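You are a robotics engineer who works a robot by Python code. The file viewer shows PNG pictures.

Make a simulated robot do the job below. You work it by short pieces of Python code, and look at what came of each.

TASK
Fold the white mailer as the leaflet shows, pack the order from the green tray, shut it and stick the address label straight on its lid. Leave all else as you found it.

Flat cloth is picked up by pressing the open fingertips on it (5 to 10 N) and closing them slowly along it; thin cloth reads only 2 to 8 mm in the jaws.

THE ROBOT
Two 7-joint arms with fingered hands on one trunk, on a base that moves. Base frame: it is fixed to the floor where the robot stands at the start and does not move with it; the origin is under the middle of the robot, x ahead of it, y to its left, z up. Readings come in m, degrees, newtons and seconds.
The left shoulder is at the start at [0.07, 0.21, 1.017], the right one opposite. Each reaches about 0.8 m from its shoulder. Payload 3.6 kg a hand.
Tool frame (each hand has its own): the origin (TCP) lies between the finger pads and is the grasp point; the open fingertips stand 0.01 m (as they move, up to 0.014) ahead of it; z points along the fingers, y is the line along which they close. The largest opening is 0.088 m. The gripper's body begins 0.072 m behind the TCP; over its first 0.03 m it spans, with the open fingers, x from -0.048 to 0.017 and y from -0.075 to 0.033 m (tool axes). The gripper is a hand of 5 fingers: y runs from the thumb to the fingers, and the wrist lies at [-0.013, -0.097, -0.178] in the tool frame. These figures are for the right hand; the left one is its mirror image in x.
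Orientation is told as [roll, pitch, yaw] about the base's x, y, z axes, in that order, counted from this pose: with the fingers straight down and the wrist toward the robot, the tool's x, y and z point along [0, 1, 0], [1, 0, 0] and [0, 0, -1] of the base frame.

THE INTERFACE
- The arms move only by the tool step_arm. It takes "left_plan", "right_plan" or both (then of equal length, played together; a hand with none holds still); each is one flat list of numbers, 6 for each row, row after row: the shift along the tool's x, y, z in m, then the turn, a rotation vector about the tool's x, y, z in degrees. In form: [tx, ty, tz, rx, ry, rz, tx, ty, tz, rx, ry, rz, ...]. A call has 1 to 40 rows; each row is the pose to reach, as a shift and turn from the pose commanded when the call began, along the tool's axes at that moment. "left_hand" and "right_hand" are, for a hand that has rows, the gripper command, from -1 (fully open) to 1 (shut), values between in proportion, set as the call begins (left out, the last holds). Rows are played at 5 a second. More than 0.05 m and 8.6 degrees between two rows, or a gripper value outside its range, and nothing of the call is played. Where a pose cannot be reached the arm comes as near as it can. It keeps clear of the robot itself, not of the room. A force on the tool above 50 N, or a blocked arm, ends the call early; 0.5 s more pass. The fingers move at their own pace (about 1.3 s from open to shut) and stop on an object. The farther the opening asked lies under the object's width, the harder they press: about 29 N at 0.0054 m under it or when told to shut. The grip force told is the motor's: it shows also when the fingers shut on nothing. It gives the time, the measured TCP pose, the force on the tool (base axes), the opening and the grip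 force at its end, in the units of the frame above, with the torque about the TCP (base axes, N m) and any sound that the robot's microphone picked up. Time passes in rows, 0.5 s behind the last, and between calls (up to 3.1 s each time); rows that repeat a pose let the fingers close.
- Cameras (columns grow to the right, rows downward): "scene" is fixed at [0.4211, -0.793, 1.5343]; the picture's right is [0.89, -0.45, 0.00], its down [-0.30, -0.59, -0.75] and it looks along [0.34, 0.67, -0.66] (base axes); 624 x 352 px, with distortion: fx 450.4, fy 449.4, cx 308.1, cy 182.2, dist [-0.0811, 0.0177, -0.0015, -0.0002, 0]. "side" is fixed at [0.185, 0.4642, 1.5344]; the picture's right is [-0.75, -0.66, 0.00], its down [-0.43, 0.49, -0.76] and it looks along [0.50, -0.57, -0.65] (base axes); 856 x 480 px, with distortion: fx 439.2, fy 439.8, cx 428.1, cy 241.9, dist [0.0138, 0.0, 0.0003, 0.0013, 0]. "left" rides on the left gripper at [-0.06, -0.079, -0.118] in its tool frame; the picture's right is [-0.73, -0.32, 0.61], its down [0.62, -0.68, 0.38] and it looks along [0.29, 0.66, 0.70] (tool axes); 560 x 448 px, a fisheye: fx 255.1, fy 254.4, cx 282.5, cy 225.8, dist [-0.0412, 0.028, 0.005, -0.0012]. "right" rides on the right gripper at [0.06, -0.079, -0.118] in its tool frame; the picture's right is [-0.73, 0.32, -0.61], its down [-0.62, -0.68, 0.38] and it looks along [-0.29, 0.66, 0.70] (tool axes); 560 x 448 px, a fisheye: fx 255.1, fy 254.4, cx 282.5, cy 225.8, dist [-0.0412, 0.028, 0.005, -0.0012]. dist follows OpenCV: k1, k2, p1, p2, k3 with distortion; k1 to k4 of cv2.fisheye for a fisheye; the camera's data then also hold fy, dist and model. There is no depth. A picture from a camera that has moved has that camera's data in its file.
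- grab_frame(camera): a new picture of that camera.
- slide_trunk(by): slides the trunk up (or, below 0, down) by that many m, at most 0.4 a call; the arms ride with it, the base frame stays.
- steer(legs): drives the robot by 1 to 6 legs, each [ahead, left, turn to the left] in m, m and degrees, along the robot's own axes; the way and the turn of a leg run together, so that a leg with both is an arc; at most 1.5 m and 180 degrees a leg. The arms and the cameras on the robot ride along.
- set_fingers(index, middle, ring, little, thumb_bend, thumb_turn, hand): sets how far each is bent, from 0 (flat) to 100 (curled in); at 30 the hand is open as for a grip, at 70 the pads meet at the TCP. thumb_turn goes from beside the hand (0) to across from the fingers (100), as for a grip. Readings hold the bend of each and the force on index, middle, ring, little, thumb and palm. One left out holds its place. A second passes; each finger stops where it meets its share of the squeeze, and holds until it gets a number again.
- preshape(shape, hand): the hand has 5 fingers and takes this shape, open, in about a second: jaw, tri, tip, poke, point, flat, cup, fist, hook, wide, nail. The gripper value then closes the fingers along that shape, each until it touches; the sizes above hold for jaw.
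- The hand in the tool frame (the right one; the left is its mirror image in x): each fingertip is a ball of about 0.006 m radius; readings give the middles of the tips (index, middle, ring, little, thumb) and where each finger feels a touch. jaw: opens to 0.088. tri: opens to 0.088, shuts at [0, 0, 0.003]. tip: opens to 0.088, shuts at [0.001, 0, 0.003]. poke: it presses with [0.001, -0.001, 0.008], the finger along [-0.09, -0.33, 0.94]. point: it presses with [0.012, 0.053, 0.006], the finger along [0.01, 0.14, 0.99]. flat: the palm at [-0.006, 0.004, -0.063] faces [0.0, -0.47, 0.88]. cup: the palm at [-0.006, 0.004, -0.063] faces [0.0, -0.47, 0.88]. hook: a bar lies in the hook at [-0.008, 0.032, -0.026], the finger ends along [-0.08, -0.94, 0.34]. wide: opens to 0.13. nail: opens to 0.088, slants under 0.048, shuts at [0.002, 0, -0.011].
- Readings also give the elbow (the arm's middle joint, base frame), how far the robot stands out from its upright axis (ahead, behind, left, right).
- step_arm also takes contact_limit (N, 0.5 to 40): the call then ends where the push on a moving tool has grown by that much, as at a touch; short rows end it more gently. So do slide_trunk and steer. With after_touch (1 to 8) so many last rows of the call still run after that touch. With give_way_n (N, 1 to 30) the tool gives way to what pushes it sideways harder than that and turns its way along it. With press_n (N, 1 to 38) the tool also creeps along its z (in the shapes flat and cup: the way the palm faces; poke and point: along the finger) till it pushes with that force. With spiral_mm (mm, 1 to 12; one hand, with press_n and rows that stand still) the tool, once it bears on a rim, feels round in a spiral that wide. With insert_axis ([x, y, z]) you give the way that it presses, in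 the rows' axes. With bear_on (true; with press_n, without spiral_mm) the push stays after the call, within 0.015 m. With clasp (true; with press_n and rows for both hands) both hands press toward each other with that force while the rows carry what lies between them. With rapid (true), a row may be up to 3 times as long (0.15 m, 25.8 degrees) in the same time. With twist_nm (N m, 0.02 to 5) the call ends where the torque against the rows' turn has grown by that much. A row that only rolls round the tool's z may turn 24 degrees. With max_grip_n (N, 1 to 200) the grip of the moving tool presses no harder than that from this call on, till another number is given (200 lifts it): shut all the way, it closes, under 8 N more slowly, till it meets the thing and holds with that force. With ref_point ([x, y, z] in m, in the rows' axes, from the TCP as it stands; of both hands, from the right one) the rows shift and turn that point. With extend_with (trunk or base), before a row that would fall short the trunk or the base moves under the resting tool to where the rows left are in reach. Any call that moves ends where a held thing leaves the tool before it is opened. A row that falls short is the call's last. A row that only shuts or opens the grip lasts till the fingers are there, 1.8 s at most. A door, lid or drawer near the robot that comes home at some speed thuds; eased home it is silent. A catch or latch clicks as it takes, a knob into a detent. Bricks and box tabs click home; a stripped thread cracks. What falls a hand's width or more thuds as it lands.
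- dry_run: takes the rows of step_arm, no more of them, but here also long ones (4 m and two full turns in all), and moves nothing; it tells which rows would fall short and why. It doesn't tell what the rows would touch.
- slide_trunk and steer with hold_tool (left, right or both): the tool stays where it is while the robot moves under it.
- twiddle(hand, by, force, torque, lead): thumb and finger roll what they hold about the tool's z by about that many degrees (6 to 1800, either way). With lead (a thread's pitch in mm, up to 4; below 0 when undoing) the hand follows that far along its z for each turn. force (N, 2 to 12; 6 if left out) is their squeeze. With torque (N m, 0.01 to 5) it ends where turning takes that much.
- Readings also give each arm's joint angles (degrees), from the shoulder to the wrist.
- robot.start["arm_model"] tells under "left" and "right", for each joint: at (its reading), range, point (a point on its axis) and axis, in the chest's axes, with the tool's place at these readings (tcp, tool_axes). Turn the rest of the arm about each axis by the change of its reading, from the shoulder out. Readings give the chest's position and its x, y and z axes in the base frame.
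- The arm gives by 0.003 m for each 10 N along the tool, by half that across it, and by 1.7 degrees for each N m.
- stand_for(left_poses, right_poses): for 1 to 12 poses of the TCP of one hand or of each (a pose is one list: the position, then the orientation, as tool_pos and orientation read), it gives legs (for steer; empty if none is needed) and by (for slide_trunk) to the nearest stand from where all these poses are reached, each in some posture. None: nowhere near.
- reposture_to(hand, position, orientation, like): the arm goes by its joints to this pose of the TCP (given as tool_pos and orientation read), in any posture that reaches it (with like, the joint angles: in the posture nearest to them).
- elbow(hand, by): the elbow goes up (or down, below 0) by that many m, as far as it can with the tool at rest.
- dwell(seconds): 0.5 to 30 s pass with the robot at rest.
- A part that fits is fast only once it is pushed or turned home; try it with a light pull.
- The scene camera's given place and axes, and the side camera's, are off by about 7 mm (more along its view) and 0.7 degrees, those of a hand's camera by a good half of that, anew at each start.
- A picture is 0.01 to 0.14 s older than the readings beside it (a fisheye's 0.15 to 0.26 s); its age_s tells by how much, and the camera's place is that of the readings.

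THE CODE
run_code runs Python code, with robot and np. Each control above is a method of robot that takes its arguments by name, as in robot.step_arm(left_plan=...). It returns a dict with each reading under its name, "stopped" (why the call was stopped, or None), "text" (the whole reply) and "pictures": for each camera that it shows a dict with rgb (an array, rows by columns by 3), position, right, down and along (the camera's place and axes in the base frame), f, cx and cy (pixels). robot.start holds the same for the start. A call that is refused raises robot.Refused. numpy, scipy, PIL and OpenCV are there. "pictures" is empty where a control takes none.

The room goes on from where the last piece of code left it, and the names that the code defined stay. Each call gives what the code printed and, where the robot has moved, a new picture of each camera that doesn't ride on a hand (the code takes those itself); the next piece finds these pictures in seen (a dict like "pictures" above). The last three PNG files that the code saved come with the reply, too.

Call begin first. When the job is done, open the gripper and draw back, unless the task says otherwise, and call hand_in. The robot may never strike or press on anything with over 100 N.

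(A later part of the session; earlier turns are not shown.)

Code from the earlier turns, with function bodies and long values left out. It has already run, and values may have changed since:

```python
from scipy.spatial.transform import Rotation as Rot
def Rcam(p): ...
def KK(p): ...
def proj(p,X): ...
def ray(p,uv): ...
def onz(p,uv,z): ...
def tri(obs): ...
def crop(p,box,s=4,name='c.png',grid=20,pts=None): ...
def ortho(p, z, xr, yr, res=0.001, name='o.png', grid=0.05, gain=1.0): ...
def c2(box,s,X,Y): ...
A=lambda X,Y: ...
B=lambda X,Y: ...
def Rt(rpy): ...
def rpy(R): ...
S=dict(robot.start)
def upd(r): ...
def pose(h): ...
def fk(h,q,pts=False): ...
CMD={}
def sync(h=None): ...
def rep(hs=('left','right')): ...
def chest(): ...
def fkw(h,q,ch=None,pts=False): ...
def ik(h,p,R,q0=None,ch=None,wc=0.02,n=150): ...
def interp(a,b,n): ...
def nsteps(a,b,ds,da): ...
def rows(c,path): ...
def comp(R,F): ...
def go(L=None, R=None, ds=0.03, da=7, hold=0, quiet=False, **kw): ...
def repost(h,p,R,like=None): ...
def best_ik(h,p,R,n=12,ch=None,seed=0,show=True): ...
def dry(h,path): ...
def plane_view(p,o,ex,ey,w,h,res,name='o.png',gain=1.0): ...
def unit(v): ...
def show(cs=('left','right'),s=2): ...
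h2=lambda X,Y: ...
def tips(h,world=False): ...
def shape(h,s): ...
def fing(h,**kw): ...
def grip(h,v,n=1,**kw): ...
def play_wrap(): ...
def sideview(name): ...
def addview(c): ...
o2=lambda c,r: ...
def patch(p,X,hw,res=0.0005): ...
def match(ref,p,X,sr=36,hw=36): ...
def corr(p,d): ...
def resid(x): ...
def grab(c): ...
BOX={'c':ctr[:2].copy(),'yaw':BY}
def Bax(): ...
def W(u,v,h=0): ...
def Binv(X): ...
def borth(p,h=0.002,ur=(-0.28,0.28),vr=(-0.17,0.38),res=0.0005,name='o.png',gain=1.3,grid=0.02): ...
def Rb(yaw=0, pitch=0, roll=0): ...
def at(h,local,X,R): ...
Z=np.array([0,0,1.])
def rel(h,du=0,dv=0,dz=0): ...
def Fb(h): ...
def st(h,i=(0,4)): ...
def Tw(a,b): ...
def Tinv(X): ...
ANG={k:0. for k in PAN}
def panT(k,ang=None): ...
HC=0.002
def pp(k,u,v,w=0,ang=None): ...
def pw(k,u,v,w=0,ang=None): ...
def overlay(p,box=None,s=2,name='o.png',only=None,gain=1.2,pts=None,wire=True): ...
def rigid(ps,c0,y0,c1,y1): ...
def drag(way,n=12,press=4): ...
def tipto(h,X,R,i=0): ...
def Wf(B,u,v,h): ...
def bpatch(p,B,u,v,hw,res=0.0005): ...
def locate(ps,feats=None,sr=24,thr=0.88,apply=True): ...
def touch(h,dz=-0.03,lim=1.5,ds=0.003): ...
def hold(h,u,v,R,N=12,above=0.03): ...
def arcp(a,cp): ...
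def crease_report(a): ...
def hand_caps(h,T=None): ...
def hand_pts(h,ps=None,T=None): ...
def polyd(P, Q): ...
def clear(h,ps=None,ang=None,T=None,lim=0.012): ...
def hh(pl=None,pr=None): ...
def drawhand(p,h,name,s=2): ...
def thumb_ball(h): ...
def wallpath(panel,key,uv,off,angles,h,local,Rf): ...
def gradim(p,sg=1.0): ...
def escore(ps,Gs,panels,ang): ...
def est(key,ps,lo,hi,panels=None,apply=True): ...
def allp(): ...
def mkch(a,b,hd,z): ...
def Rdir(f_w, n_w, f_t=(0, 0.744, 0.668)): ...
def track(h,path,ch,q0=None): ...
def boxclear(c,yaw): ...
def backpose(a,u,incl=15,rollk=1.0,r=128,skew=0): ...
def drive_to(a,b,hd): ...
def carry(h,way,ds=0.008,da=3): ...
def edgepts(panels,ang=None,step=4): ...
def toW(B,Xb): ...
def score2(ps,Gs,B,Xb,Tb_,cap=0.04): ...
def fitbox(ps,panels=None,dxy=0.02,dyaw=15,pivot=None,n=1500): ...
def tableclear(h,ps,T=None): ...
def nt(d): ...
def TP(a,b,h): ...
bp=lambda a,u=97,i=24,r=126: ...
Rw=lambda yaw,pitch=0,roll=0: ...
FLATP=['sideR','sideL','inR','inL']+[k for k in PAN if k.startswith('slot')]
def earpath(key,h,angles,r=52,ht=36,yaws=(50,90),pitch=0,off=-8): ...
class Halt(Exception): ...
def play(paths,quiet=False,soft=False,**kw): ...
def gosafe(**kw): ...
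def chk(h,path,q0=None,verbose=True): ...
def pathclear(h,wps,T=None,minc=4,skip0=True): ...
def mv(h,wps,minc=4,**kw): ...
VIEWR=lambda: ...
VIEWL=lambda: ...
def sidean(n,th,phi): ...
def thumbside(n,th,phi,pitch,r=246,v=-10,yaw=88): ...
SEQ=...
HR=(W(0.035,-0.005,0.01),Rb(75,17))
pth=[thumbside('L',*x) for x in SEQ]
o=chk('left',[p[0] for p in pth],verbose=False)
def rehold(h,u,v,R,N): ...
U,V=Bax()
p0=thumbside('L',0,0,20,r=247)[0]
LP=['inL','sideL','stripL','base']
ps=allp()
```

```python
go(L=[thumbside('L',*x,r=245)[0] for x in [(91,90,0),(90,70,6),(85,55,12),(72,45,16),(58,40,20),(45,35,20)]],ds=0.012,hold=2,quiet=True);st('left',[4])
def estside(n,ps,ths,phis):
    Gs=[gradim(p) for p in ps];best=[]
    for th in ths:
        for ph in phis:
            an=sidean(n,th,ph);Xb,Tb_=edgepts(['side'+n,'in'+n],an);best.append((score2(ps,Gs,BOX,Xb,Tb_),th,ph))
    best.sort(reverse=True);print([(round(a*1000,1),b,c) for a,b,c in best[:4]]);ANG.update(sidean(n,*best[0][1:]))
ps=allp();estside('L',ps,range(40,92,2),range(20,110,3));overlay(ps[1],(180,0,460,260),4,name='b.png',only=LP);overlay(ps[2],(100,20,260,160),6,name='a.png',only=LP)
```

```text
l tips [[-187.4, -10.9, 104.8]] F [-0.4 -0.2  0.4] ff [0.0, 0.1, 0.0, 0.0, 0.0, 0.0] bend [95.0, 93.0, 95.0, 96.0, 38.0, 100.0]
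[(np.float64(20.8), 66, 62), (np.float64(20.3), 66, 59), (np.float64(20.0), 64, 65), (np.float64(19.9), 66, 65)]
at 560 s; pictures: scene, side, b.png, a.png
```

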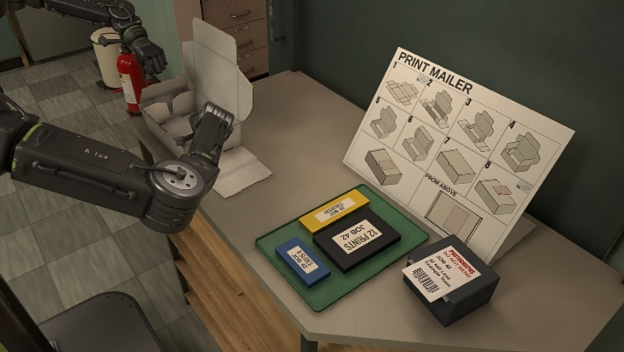

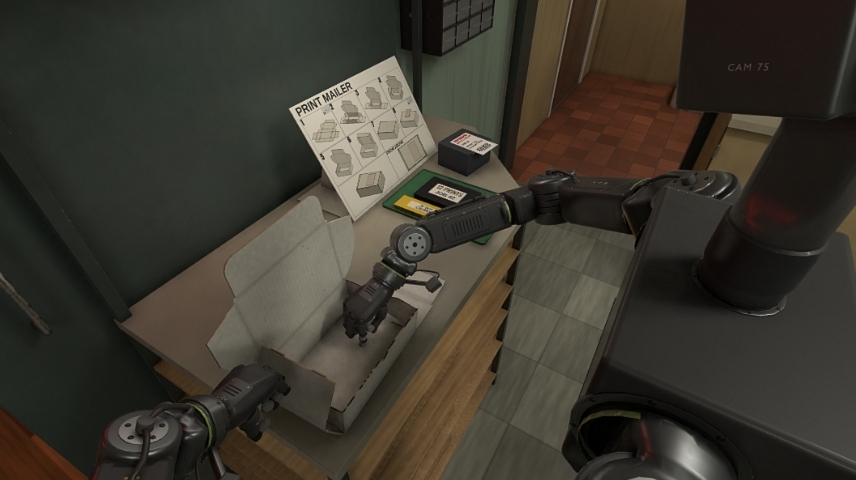

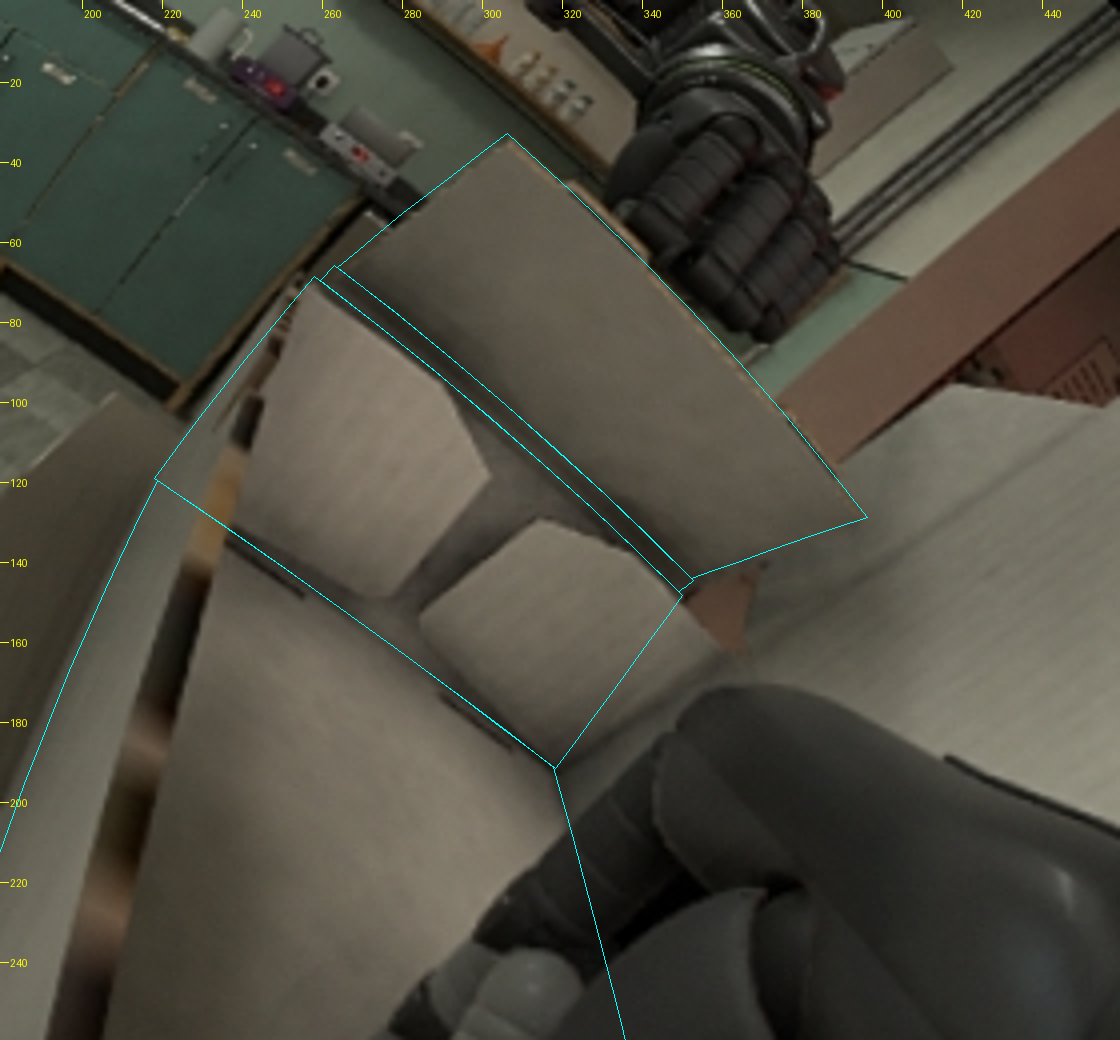

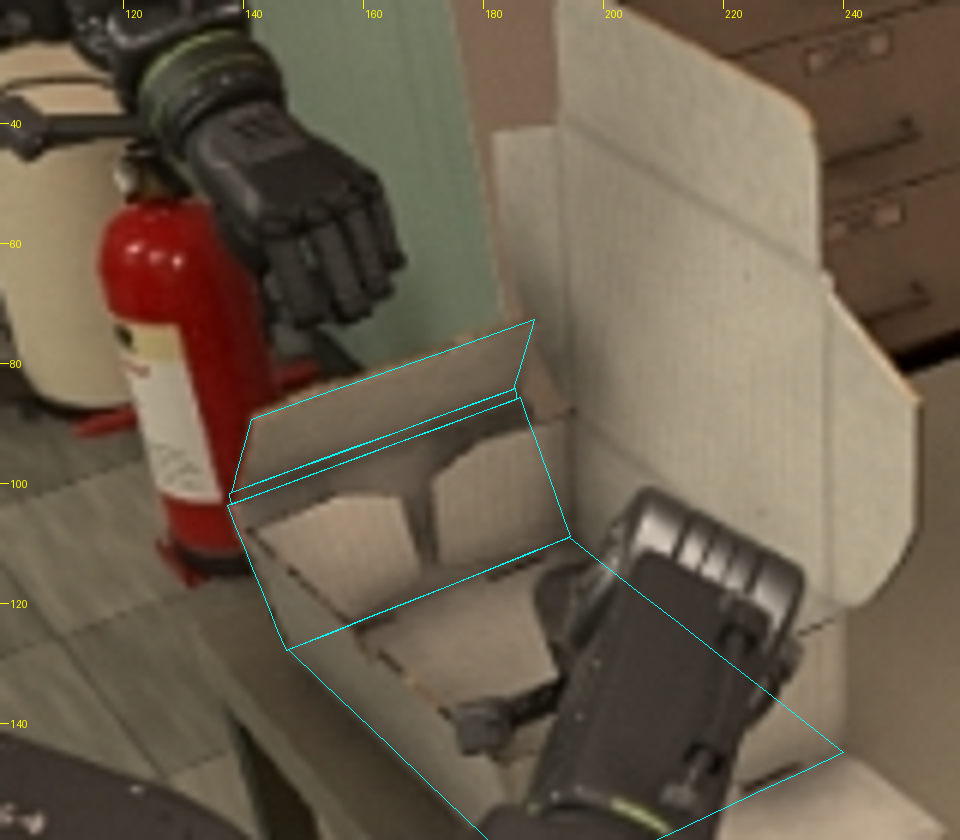

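```python
mv('left',rel('left',du=-0.05,dz=0.03))
shape('left','jaw');JT={}
for g in(-0.6,0.0,0.6):
    grip('left',g,2,max_grip_n=14);JT[g]=tips('left').copy();print(g,JT[g][[0,1,2,4]].tolist())
def jawtips(h,g):
    a=np.array(list(JT));T=np.array([JT[k] for k in a]);A=np.c_[np.ones(3),a,a*a];c=np.linalg.solve(A,T.reshape(3,-1));T=(np.array([1,g,g*g])@c).reshape(5,3)
    return T*[-1,1,1] if h=='right' else T
def jawpose(n,th,phi,r,thumb=None,g=None,pitch=None,v=-8,gap=0):
    # fingers on the inner wall; thumb either at (outward, height) or given by g and pitch
    s=1 if n=='R' else -1;h='right' if s>0 else 'left';an=sidean(n,th,phi);F=pp('in'+n,s*r,v,-7.8-gap,an)+[0,0,HC]
    fm=lambda T:np.r_[0,(T[0,1:]+T[1,1:])/2]
    if thumb is not None:
        Tt=np.array([s*thumb[0]/1000,v/1000,thumb[1]/1000]);d=F-Tt;dist=np.hypot(d[0],d[2])
        gs=np.linspace(-1,1,201);ds=[np.linalg.norm(fm(jawtips(h,x))[1:]-jawtips(h,x)[4,1:]) for x in gs];g=gs[np.argmin(np.abs(np.array(ds)-dist))]
        T=jawtips(h,g);e=fm(T)-T[4];pitch=np.degrees(np.arctan2(d[2],-s*d[0])-np.arctan2(-e[2],e[1]))
    T=jawtips(h,g);return at(h,fm(T),W(*F),Rb(s*89,pitch)),an,float(g),pitch
JS=[dict(th=60,phi=55,r=238,g=-0.5,pitch=38),dict(th=66,phi=62,r=238,g=-0.5,pitch=36),dict(th=78,phi=68,r=238,g=-0.5,pitch=32),dict(th=90,phi=76,r=238,g=-0.5,pitch=28),dict(th=90,phi=92,r=238,g=-0.5,pitch=22),
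 dict(th=90,phi=103,r=237,thumb=(131,47)),dict(th=89,phi=113,r=236,thumb=(128,46)),dict(th=89,phi=124,r=235,thumb=(127,44)),dict(th=89,phi=135,r=235,thumb=(127,42)),dict(th=89,phi=145,r=235,thumb=(126,39)),dict(th=89,phi=154,r=234,thumb=(126,36)),dict(th=89,phi=162,r=234,thumb=(126,33)),dict(th=90,phi=170,r=233,thumb=(125,31)),dict(th=90,phi=178,r=233,thumb=(125,30))]
JP=[jawpose('L',**k) for k in JS];o=chk('left',[j[0] for j in JP],verbose=False)
def hh2(pl,Tl,pr=None,Tr=None):
    A,ra,na=hand_pts('left',pl,Tl);B,rb,nb=hand_pts('right',pr,Tr);d=np.linalg.norm(A[:,None]-B[None],axis=-1)-ra[:,None]-rb[None];i,j=np.unravel_index(d.argmin(),d.shape);return round(d[i,j]*1000),na[i],nb[j]
for k,(ps_,an,g,pit),oo in zip(JS,JP,o): print(k['phi'],round(g,2),round(pit),nt(clear('left',ps_,an,jawtips('left',g),lim=0.005)),hh2(ps_,jawtips('left',g))[0],oo)
```

```text
-0.6 [[-0.0047, 0.04, 0.0028], [0.0087, 0.0398, 0.0024], [0.023, 0.0425, 0.0011], [0.0, -0.04, 0.0032]]
0.0 [[-0.0046, 0.0282, 0.0031], [0.0086, 0.0281, 0.0034], [0.0233, 0.0276, 0.0005], [-0.0003, -0.028, 0.0018]]
0.6 [[-0.0047, 0.0151, 0.0042], [0.0094, 0.0156, 0.0032], [0.0229, 0.0144, 0.0006], [-0.0006, -0.0154, 0.0019]]
55 -0.5 38 {'inL/i3': 0, 'inL/m3': 0, 'inL/r3': 1} 159 ([66, 63, -87, 87, -17, 57, 77], np.float64(0.0), 23)
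62 -0.5 36 {'inL/i3': 0, 'inL/m3': 0, 'inL/r3': 1} 142 ([63, 62, -82, 90, -23, 55, 83], np.float64(0.0), 26)
68 -0.5 32 {'inL/i3': 0, 'inL/m3': 0, 'inL/r3': 2} 114 ([63, 59, -81, 93, -31, 50, 90], np.float64(0.0), 31)
76 -0.5 28 {'inL/i3': 0, 'inL/m3': 0, 'inL/r3': 2} 87 ([64, 56, -82, 94, -38, 46, 97], np.float64(0.0), 34)
92 -0.5 22 {'inL/i3': 0, 'inL/m3': 0, 'inL/r3': 2} 80 ([67, 55, -84, 95, -47, 45, 105], np.float64(0.0), 35)
103 -0.41 20 {'inL/i3': 0, 'inL/m3': 0, 'inL/r3': 2} 78 ([67, 54, -85, 95, -50, 45, 107], np.float64(0.0), 35)
113 -0.22 17 {'inL/i3': 0, 'inL/m3': 0, 'eFL/t3': 2, 'sideL/t3': 2, 'inL/r3': 2} 79 ([68, 54, -86, 96, -54, 45, 111], np.float64(0.0), 35)
124 -0.08 13 {'inL/i3': 0, 'inL/m3': 0, 'eFL/t3': 1, 'sideL/t3': 1, 'inL/r3': 1} 79 ([71, 53, -88, 96, -59, 46, 117], np.float64(0.0), 35)
135 0.04 7 {'inL/i3': 0, 'inL/m3': 0, 'eFL/t3': 1, 'sideL/t3': 1, 'inL/r3': 1} 79 ([73, 51, -91, 97, -65, 47, 123], np.float64(0.0), 34)
145 0.19 4 {'eFL/t3': 0, 'sideL/t3': 0, 'inL/i3': 0, 'inL/m3': 0, 'inL/r3': 0} 80 ([74, 50, -92, 97, -69, 48, 127], np.float64(0.0), 32)
154 0.33 3 {'eFL/t3': 0, 'sideL/t3': 0, 'inL/i3': 0, 'inL/m3': 0, 'inL/r3': 0} 83 ([74, 50, -92, 97, -70, 49, 127], np.float64(0.0), 32)
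162 0.45 2 {'inL/r3': -1, 'eFL/t3': 0, 'sideL/t3': 0, 'inL/i3': 0, 'inL/m3': 0} 85 ([74, 50, -92, 97, -71, 49, 128], np.float64(0.0), 32)
170 0.59 2 {'eFL/t3': -1, 'inL/r3': -1, 'sideL/t3': 0, 'inL/i3': 0, 'inL/m3': 0, 'inL/l3': 3} 88 ([74, 50, -92, 97, -72, 49, 128], np.float64(0.0), 31)
178 0.72 -1 {'inL/r3': -1, 'eFL/t3': 0, 'sideL/t3': 0, 'inL/i3': 0, 'inL/m3': 0, 'inL/l3': 2, 'eFL/t2': 3, 'inL/l2': 3, 'sideL/t2': 4} 91 ([75, 50, -93, 97, -74, 50, 130], np.float64(0.0), 30)
at 567 s; pictures: scene, side
```

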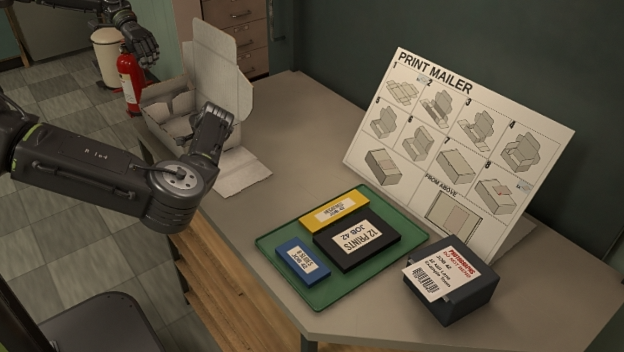

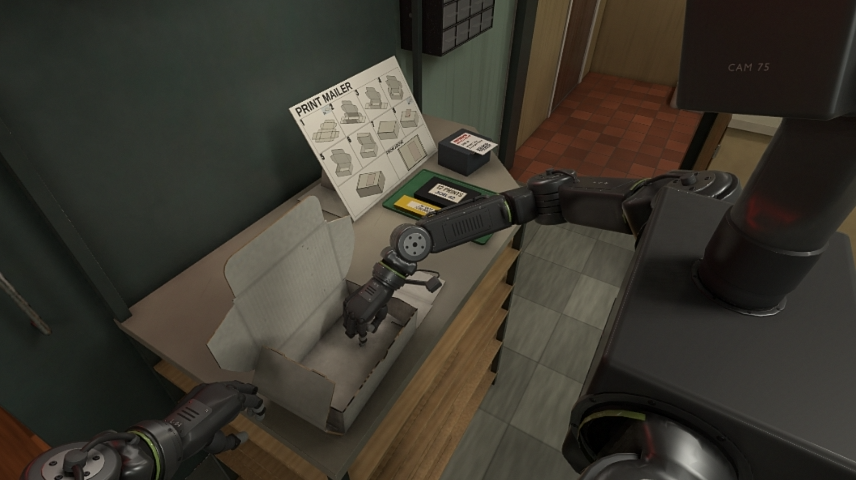

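```python
grip('left',-0.5,2)
ps=allp();fitbox(ps,[k for k in FLATP if not k.endswith('L')]+['wingR','tuck','wingL'],dxy=0.003,dyaw=1.5,n=60)
JP=[jawpose('L',**k) for k in JS]
mv('left',JP[0][0],ds=0.015)
go(L=[j[0] for j in JP[1:5]],ds=0.007,hold=1,quiet=True);st('left',[0,4])
def jstep(h,j): 
    k=h[0].upper();go(**{k:j[0]},ds=0.004,quiet=True);grip(h,j[2],2);st(h,[0,4])
for j in JP[5:10]: jstep('left',j)
ANG.update(JP[9][1]);ps=allp();overlay(ps[1],(180,0,460,260),4,name='b.png',only=LP);overlay(ps[0],name='a.png',only=LP)
```

```text
fitbox [np.float64(22.4), np.float64(22.4), np.float64(22.4), np.float64(22.4), np.float64(22.4)] shift [-2.9 -3.2] dyaw 0.4 -> table [0.166  0.1044] 14.9
l tips [[-61.7, -17.0, 77.2], [-134.9, -12.0, 48.3]] F [-0.6  0.1  1. ] ff [0.0, 1.2, 0.0, 0.0, 0.0, 0.0] bend [40.0, 40.0, 40.0, 40.0, 40.0, 99.0]
l tips [[-61.6, -14.3, 67.8], [-132.3, -10.5, 41.9]] F [0.  0.4 1.1] ff [0.2, 0.8, 0.0, 0.1, 0.0, 0.0] bend [42.0, 42.0, 42.0, 44.0, 40.0, 99.0]
l tips [[-65.3, -15.4, 61.5], [-129.3, -11.7, 41.3]] F [0.1 0.2 1.5] ff [0.4, 1.1, 0.0, 0.0, 0.0, 0.1] bend [46.0, 45.0, 46.0, 48.0, 46.0, 99.0]
l tips [[-68.6, -15.3, 50.9], [-128.2, -9.7, 37.8]] F [0.7 0.5 0.8] ff [0.4, 1.0, 0.1, 0.1, 0.1, 0.0] bend [49.0, 48.0, 49.0, 49.0, 48.0, 100.0]
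l tips [[-72.0, -15.5, 43.8], [-127.7, -11.6, 37.4]] F [2.2 0.4 1.8] ff [0.7, 1.5, 0.0, 0.0, 0.0, 0.0] bend [50.0, 50.0, 51.0, 51.0, 50.0, 100.0]
l tips [[-80.6, -15.3, 36.5], [-126.3, -10.5, 33.7]] F [-0.6 -1.   1.2] ff [1.3, 0.8, 0.1, 0.0, 1.9, 0.1] bend [55.0, 54.0, 56.0, 59.0, 55.0, 100.0]
at 584 s; pictures: scene, side, b.png, a.png
```

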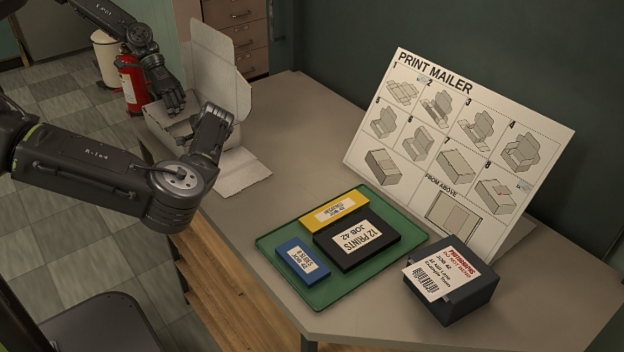

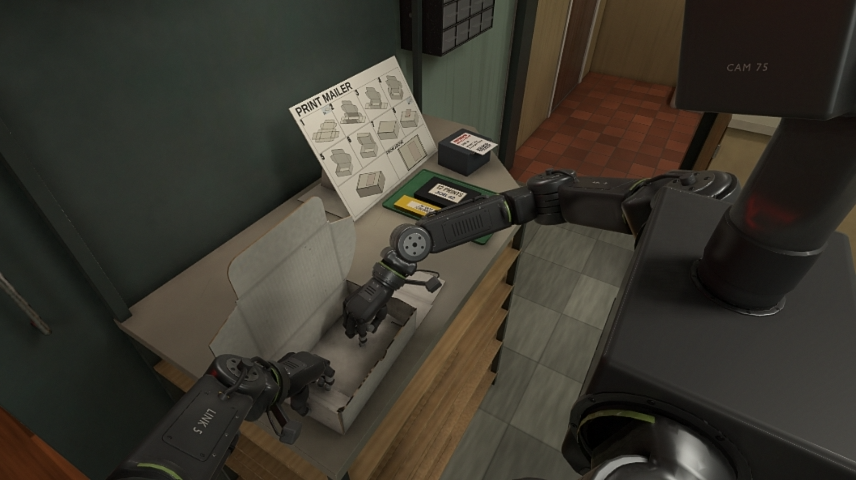

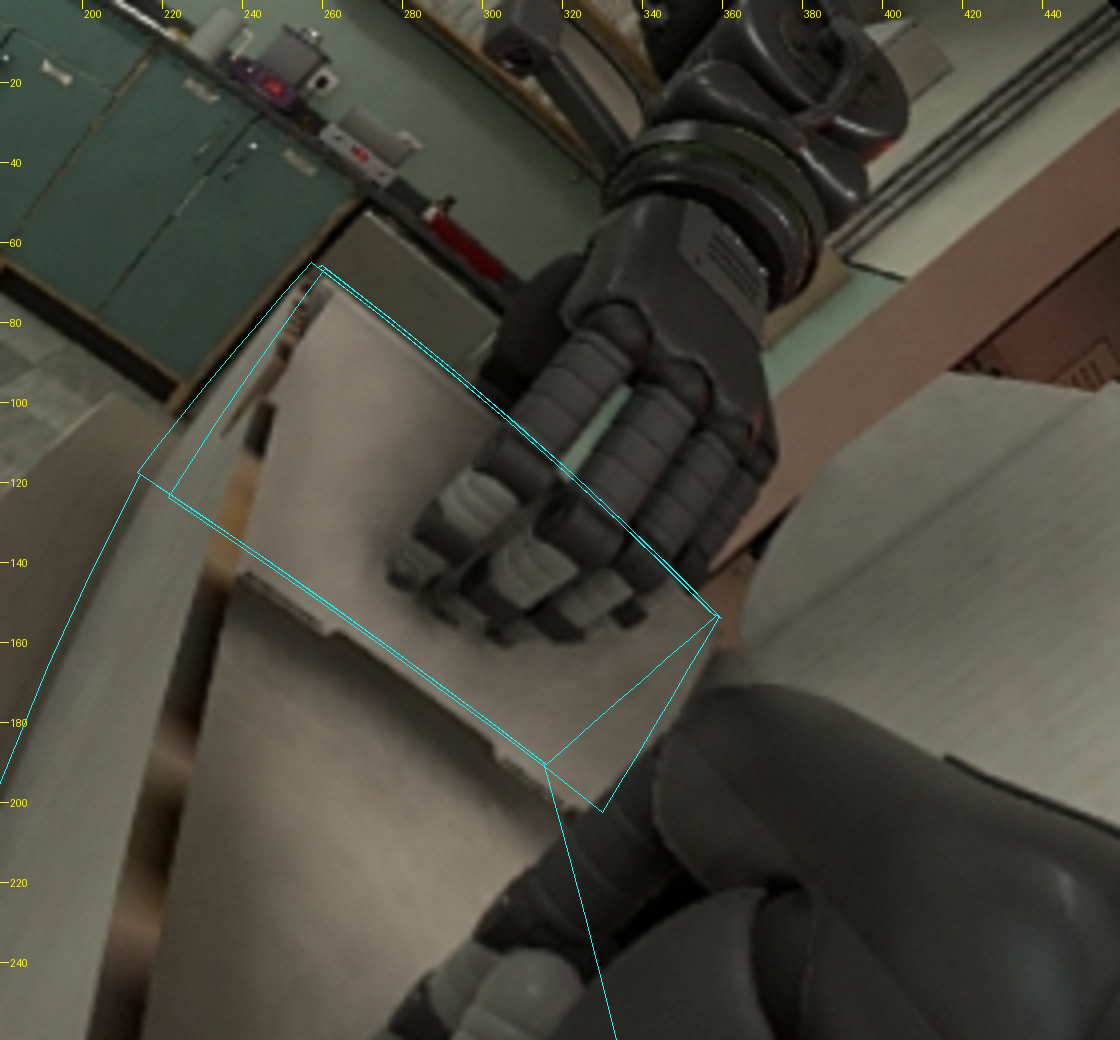

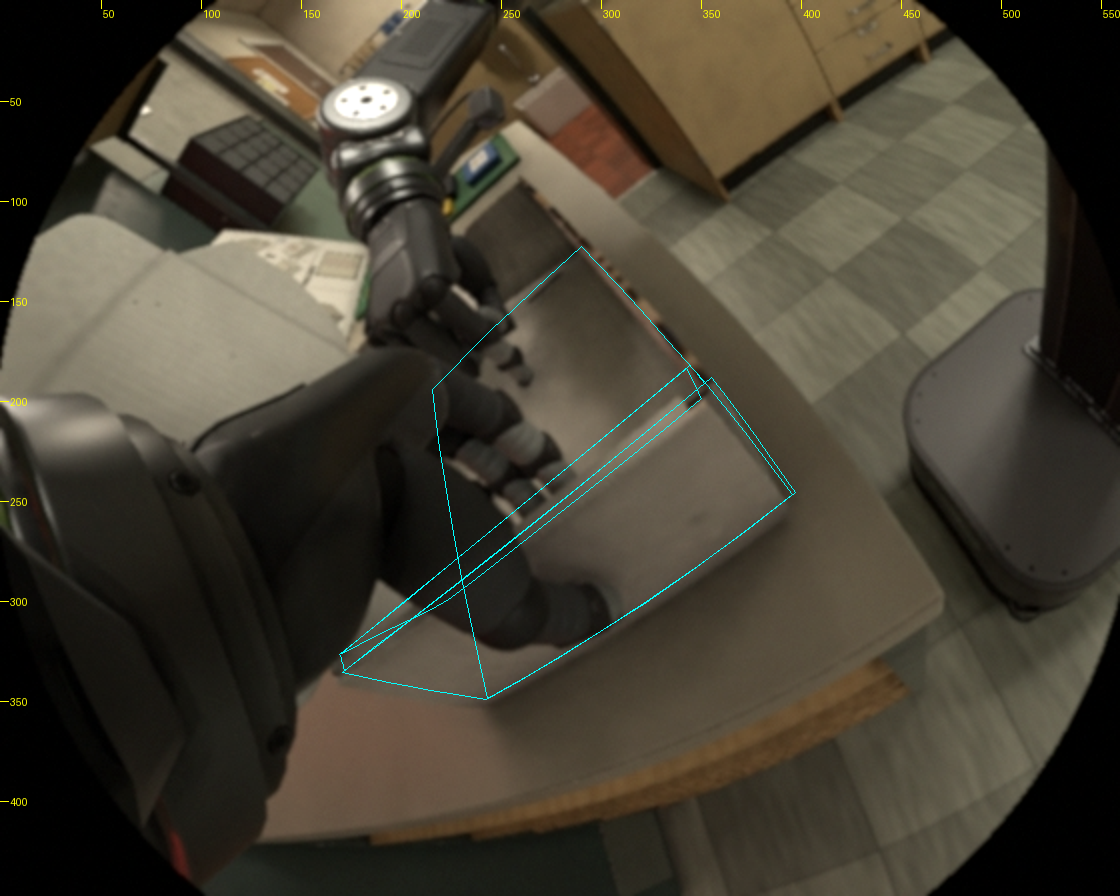

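```python
U,V=Bax();BOX['c']=BOX['c']-0.002*U[:2]+0.002*V[:2]
JP=[jawpose('L',**k) for k in JS]
for j in JP[10:]: jstep('left',j)
ANG.update(JP[-1][1]);overlay(grab('right'),(180,0,460,260),4,name='a.png',wire=False)
grip('left',1,4,max_grip_n=16);st('left',[0,1,4]);print(S['left_gripper_width'],S['left_grasp_force'])
overlay(grab('right'),(180,0,460,260),4,name='b.png',wire=False)
```

```text
>> stopped in row 2 (left hand): the held thing left the tool; the commanded pose is now the measured one
L p [0.557  0.3068 0.8886] o [0.2, -3.7, -74.5] F [-0.4, -0.5, 1.1] w 0.0351 g 0.1 ff [0.8, 1.2, 0.0, 0.0, 0.1, 0.0] q [102, 44, -132, 99, -36, 30, 107]
Traceback (most recent call last):
  File "code80", line 4, in <module>
    for j in JP[10:]: jstep('left',j)
                      ~~~~~^^^^^^^^^^
  File "code79", line 8, in jstep
    k=h[0].upper();go(**{k:j[0]},ds=0.004,quiet=True);grip(h,j[2],2);st(h,[0,4])
                   ~~^^^^^^^^^^^^^^^^^^^^^^^^^^^^^^^^
  File "code7", line 61, in go
    return play(paths,quiet=quiet,**kw)
  File "code64", line 22, in play
    if bad and not soft: raise Halt(bad)
                         ^^^^^^^^^^^^^^^
Halt: stopped in row 2 (left hand): the held thing left the tool; the commanded pose is now the measured one
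at 585 s; pictures: scene, side
```

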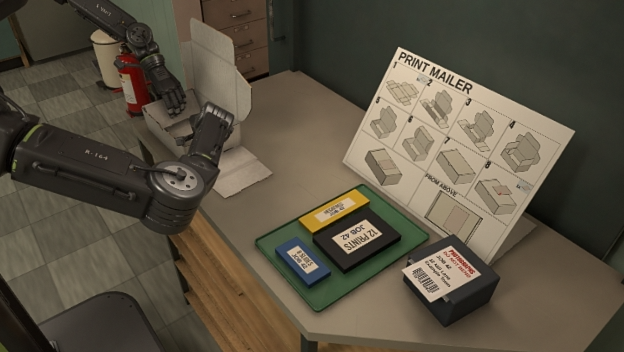

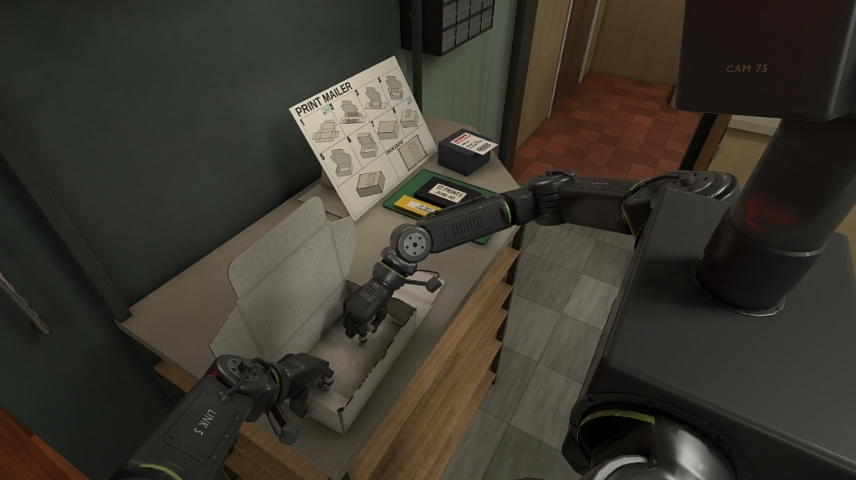

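```python
def jstep(h,j):
    k=h[0].upper()
    for i in range(3):
        r=go(**{k:j[0],h+'_hand':j[2]},ds=0.004,hold=1,quiet=True,soft=True)
        if not r['stopped']: break
        if 'held thing left' not in r['stopped']: raise Halt(r['stopped'])
    st(h,[0,4])
for j in JP[10:]: jstep('left',j)
ANG.update(JP[-1][1]);overlay(grab('right'),(180,0,460,260),4,name='a.png',wire=False)
grip('left',1,4,max_grip_n=16);st('left',[0,1,4]);print(S['left_gripper_width'],S['left_grasp_force'])
overlay(grab('right'),(180,0,460,260),4,name='b.png',wire=False)
```

```text
l tips [[-87.0, -14.2, 36.5], [-122.8, -10.2, 35.2]] F [ 0.  -1.1  0.2] ff [1.5, 0.8, 0.3, 0.0, 3.2, 0.0] bend [58.0, 58.0, 58.0, 62.0, 58.0, 100.0]
l tips [[-90.0, -12.7, 33.1], [-123.1, -8.7, 32.1]] F [ 1.5 -0.3  2.6] ff [1.2, 1.0, 0.0, 0.0, 0.5, 0.0] bend [60.0, 59.0, 59.0, 64.0, 59.0, 100.0]
l tips [[-94.5, -13.5, 30.3], [-122.5, -7.4, 31.2]] F [2.2 0.4 3.3] ff [6.7, 3.4, 1.5, 1.2, 10.4, 0.0] bend [61.0, 60.0, 60.0, 64.0, 62.0, 100.0]
l tips [[-93.9, -13.6, 30.2], [-122.4, -7.1, 32.6]] F [ 7.5 -1.6  6.5] ff [9.4, 5.7, 2.2, 1.3, 9.5, 0.0] bend [61.0, 60.0, 60.0, 64.0, 62.0, 100.0]
l tips [[-93.7, -11.3, 30.2], [-92.6, 2.4, 30.5], [-122.4, -7.2, 32.6]] F [ 8.1 -0.8  6.7] ff [9.9, 6.6, 2.1, 2.0, 11.0, 0.1] bend [61.0, 60.0, 60.0, 64.0, 62.0, 100.0]
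0.021 16.0
at 591 s; pictures: scene, side, a.png, b.png
```

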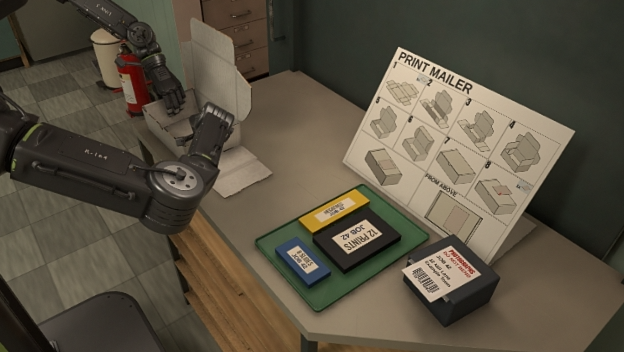

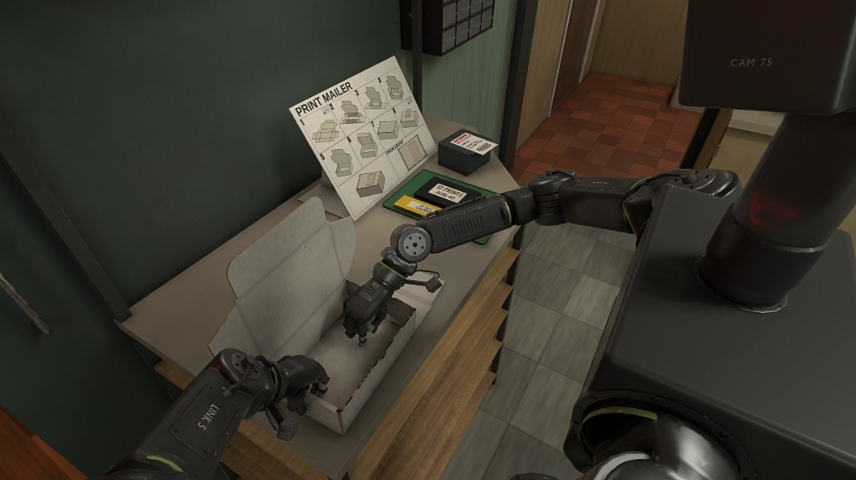

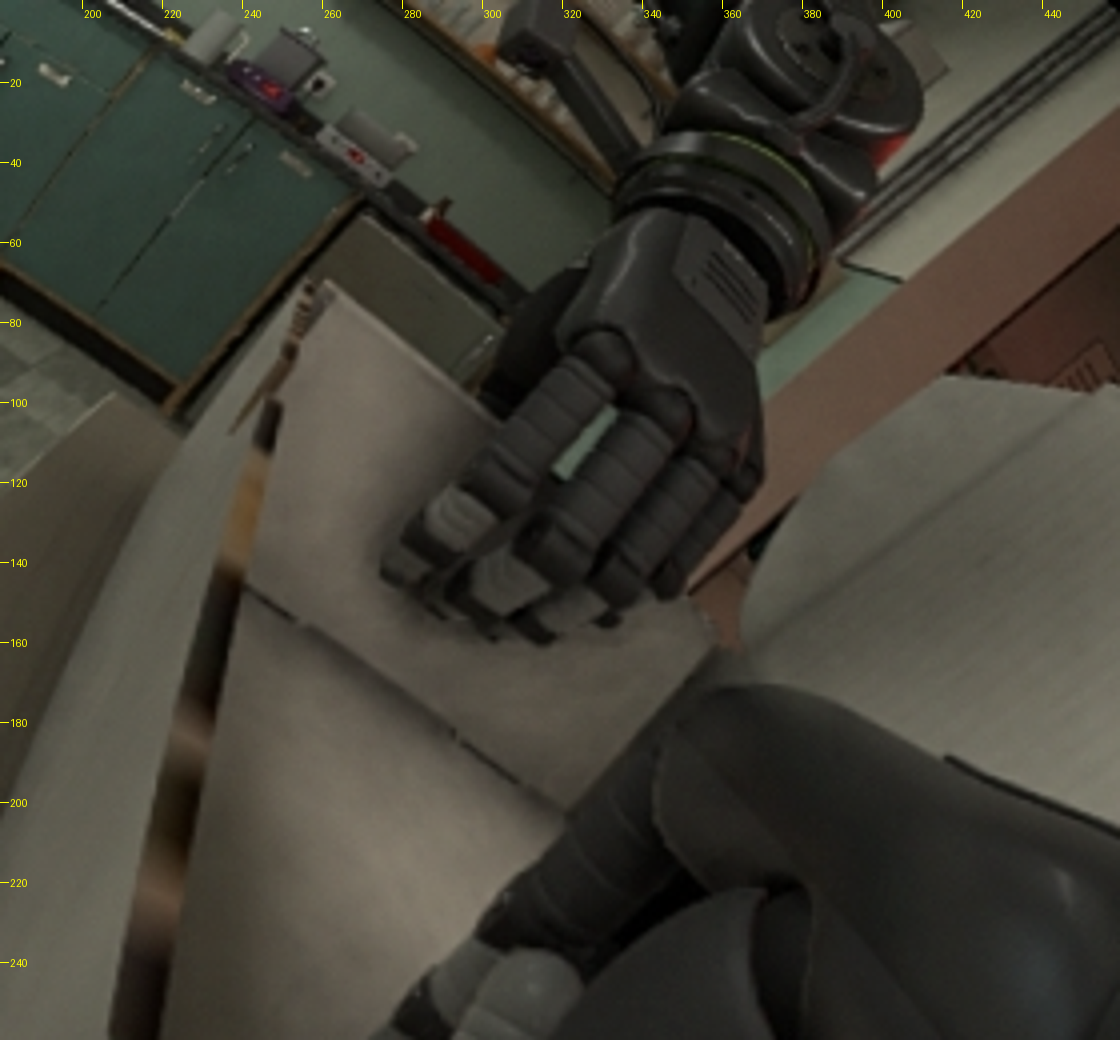

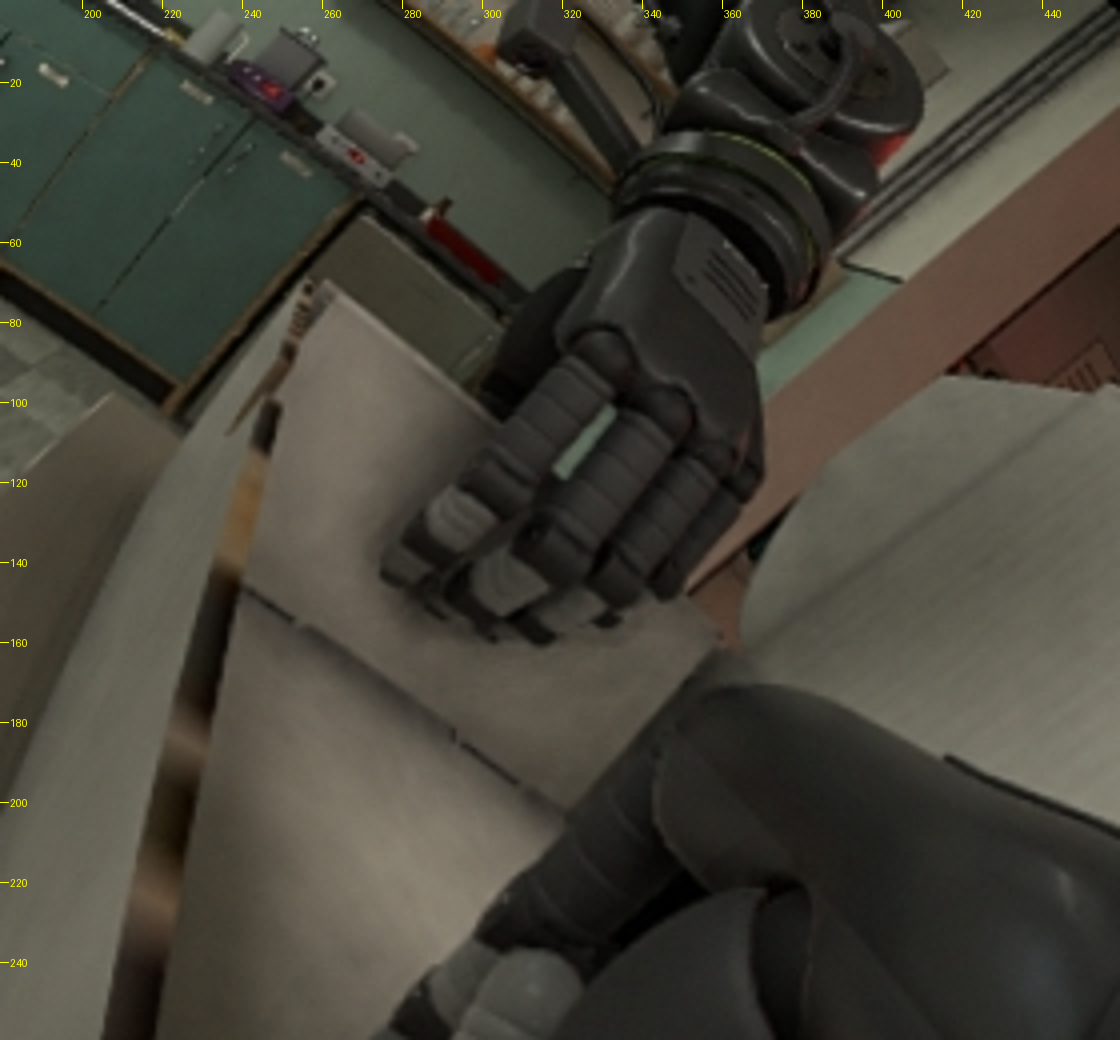

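```python
for i in range(3):
    r=go(L=rel('left',dz=0.0015,du=0.0007),hold=2,quiet=True,soft=True);st('left',[0,4]);print(S['left_gripper_width'],S['left_grasp_force'])
    if S['left_gripper_width']<0.016: break
overlay(grab('right'),(180,0,460,260),4,name='b.png',wire=False);st('right',[0])
```

```text
l tips [[-93.6, -11.4, 30.5], [-122.3, -7.2, 32.9]] F [ 6.5 -1.7  3.3] ff [8.8, 5.9, 1.6, 1.7, 11.1, 0.0] bend [61.0, 60.0, 60.0, 64.0, 62.0, 100.0]
0.0205 16.6
l tips [[-93.7, -11.3, 30.7], [-122.4, -7.2, 33.1]] F [ 6.3 -0.1  0.6] ff [8.4, 5.5, 1.6, 1.6, 10.6, 0.0] bend [61.0, 60.0, 60.0, 64.0, 63.0, 100.0]
0.0203 16.2
l tips [[-93.8, -13.8, 31.4], [-122.1, -8.2, 32.4]] F [ 4.2  0.  -1.7] ff [7.4, 5.1, 1.2, 1.3, 11.3, 0.1] bend [61.0, 60.0, 60.0, 64.0, 63.0, 100.0]
0.0202 16.0
r tips [[35.6, -2.4, 5.4]] F [-0.  -1.3 18. ] ff [17.6, 0.0, 0.0, 0.1, 0.1, 0.1] bend [69.0, 93.0, 95.0, 96.0, 100.0, 100.0]
at 593 s; pictures: scene, side, b.png
```

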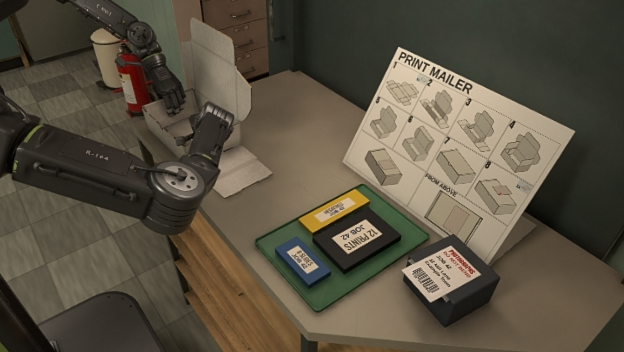

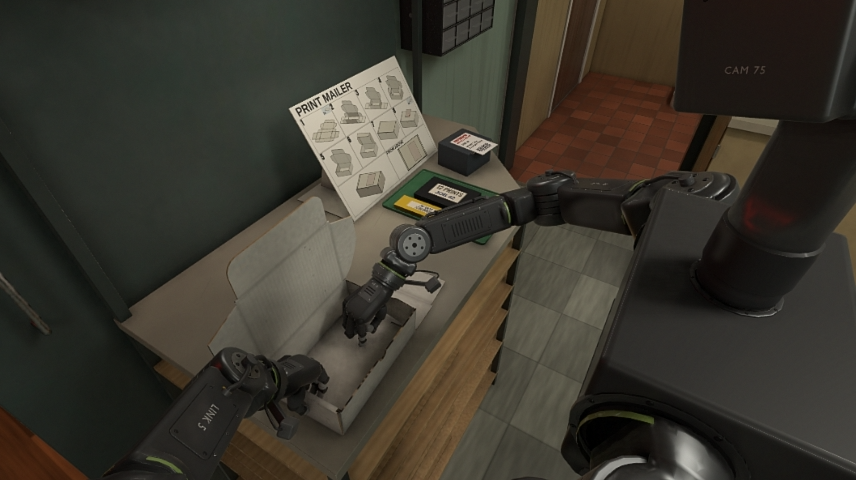

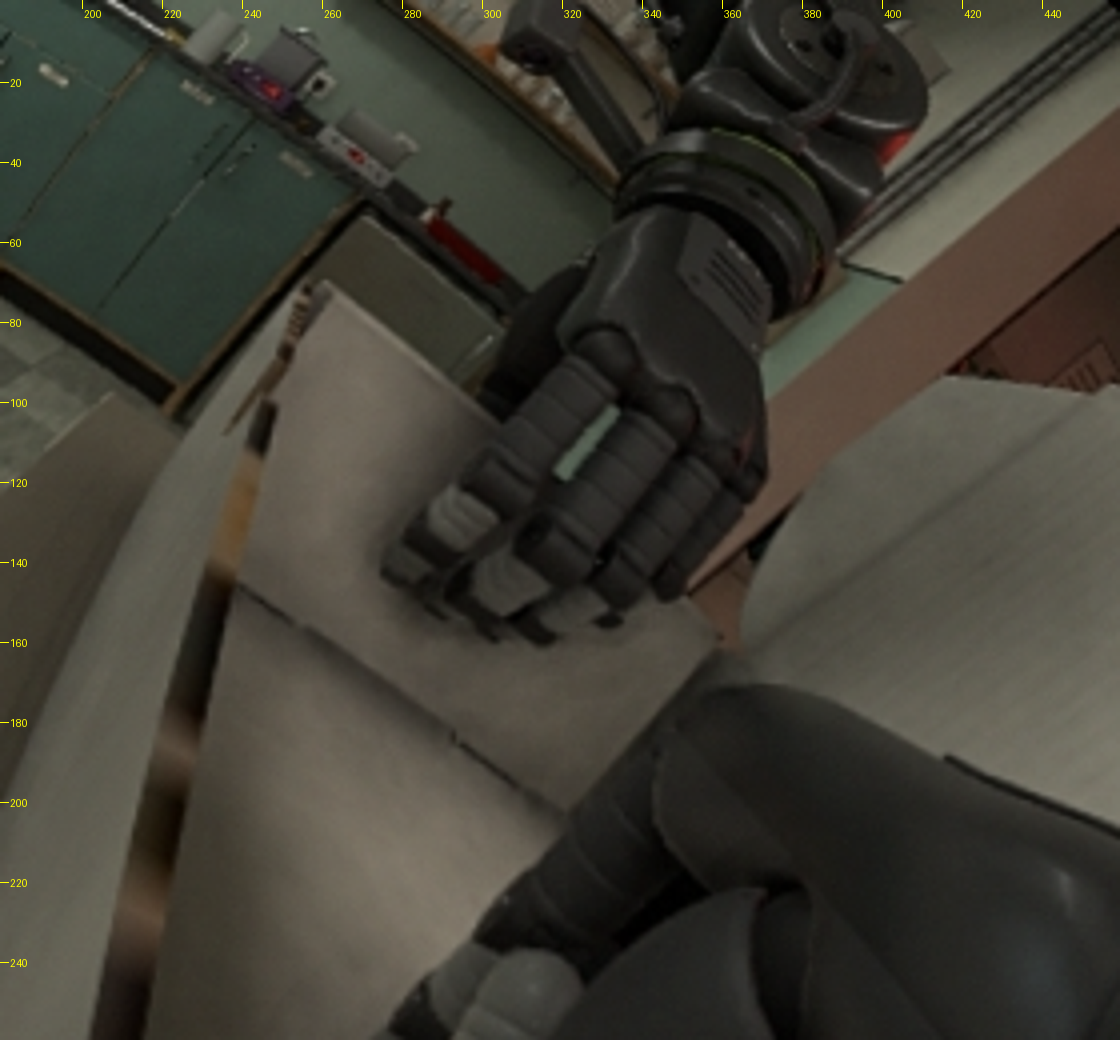

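```python
def pivot(h,local,rv_tool,dp=(0,0,0)):
    p,R=CMD[h];R2=R@Rot.from_rotvec(rv_tool,degrees=True).as_matrix();return (p+R@np.array(local)-R2@np.array(local)+np.array(dp),R2)
for i in range(3):
    r=go(L=pivot('left',tips('left')[4],[-4,0,0]),da=2,hold=2,quiet=True,soft=True);st('left',[0,4]);print(S['left_gripper_width'],S['left_grasp_force'])
    if S['left_gripper_width']<0.014: break
overlay(grab('right'),(180,0,460,260),4,name='b.png',wire=False);overlay(grab('left'),(200,140,440,380),4,name='a.png',wire=False);st('right',[0])
```

```text
l tips [[-93.7, -13.2, 32.8], [-122.0, -7.8, 32.0]] F [ 4.1  0.3 -5.2] ff [6.5, 4.6, 1.0, 2.2, 11.8, 0.0] bend [61.0, 60.0, 60.0, 64.0, 63.0, 100.0]
0.0193 15.7
l tips [[-96.4, -11.4, 34.9], [-122.2, -7.7, 31.6]] F [ 4.8 -0.2 -3.2] ff [6.3, 4.2, 1.2, 2.7, 12.7, 0.1] bend [62.0, 61.0, 61.0, 64.0, 63.0, 100.0]
0.0185 16.0
l tips [[-97.4, -11.8, 34.0], [-123.4, -6.7, 29.9]] F [ 2.1 -1.3 -3.7] ff [6.1, 4.0, 1.0, 2.7, 12.6, 0.0] bend [61.0, 61.0, 61.0, 64.0, 63.0, 100.0]
0.0172 16.6
r tips [[37.3, -2.4, 7.1]] F [ 0.4 -1.1 17.9] ff [17.6, 0.0, 0.0, 0.1, 0.0, 0.0] bend [68.0, 93.0, 95.0, 96.0, 100.0, 100.0]
at 596 s; pictures: scene, side, b.png, a.png
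```

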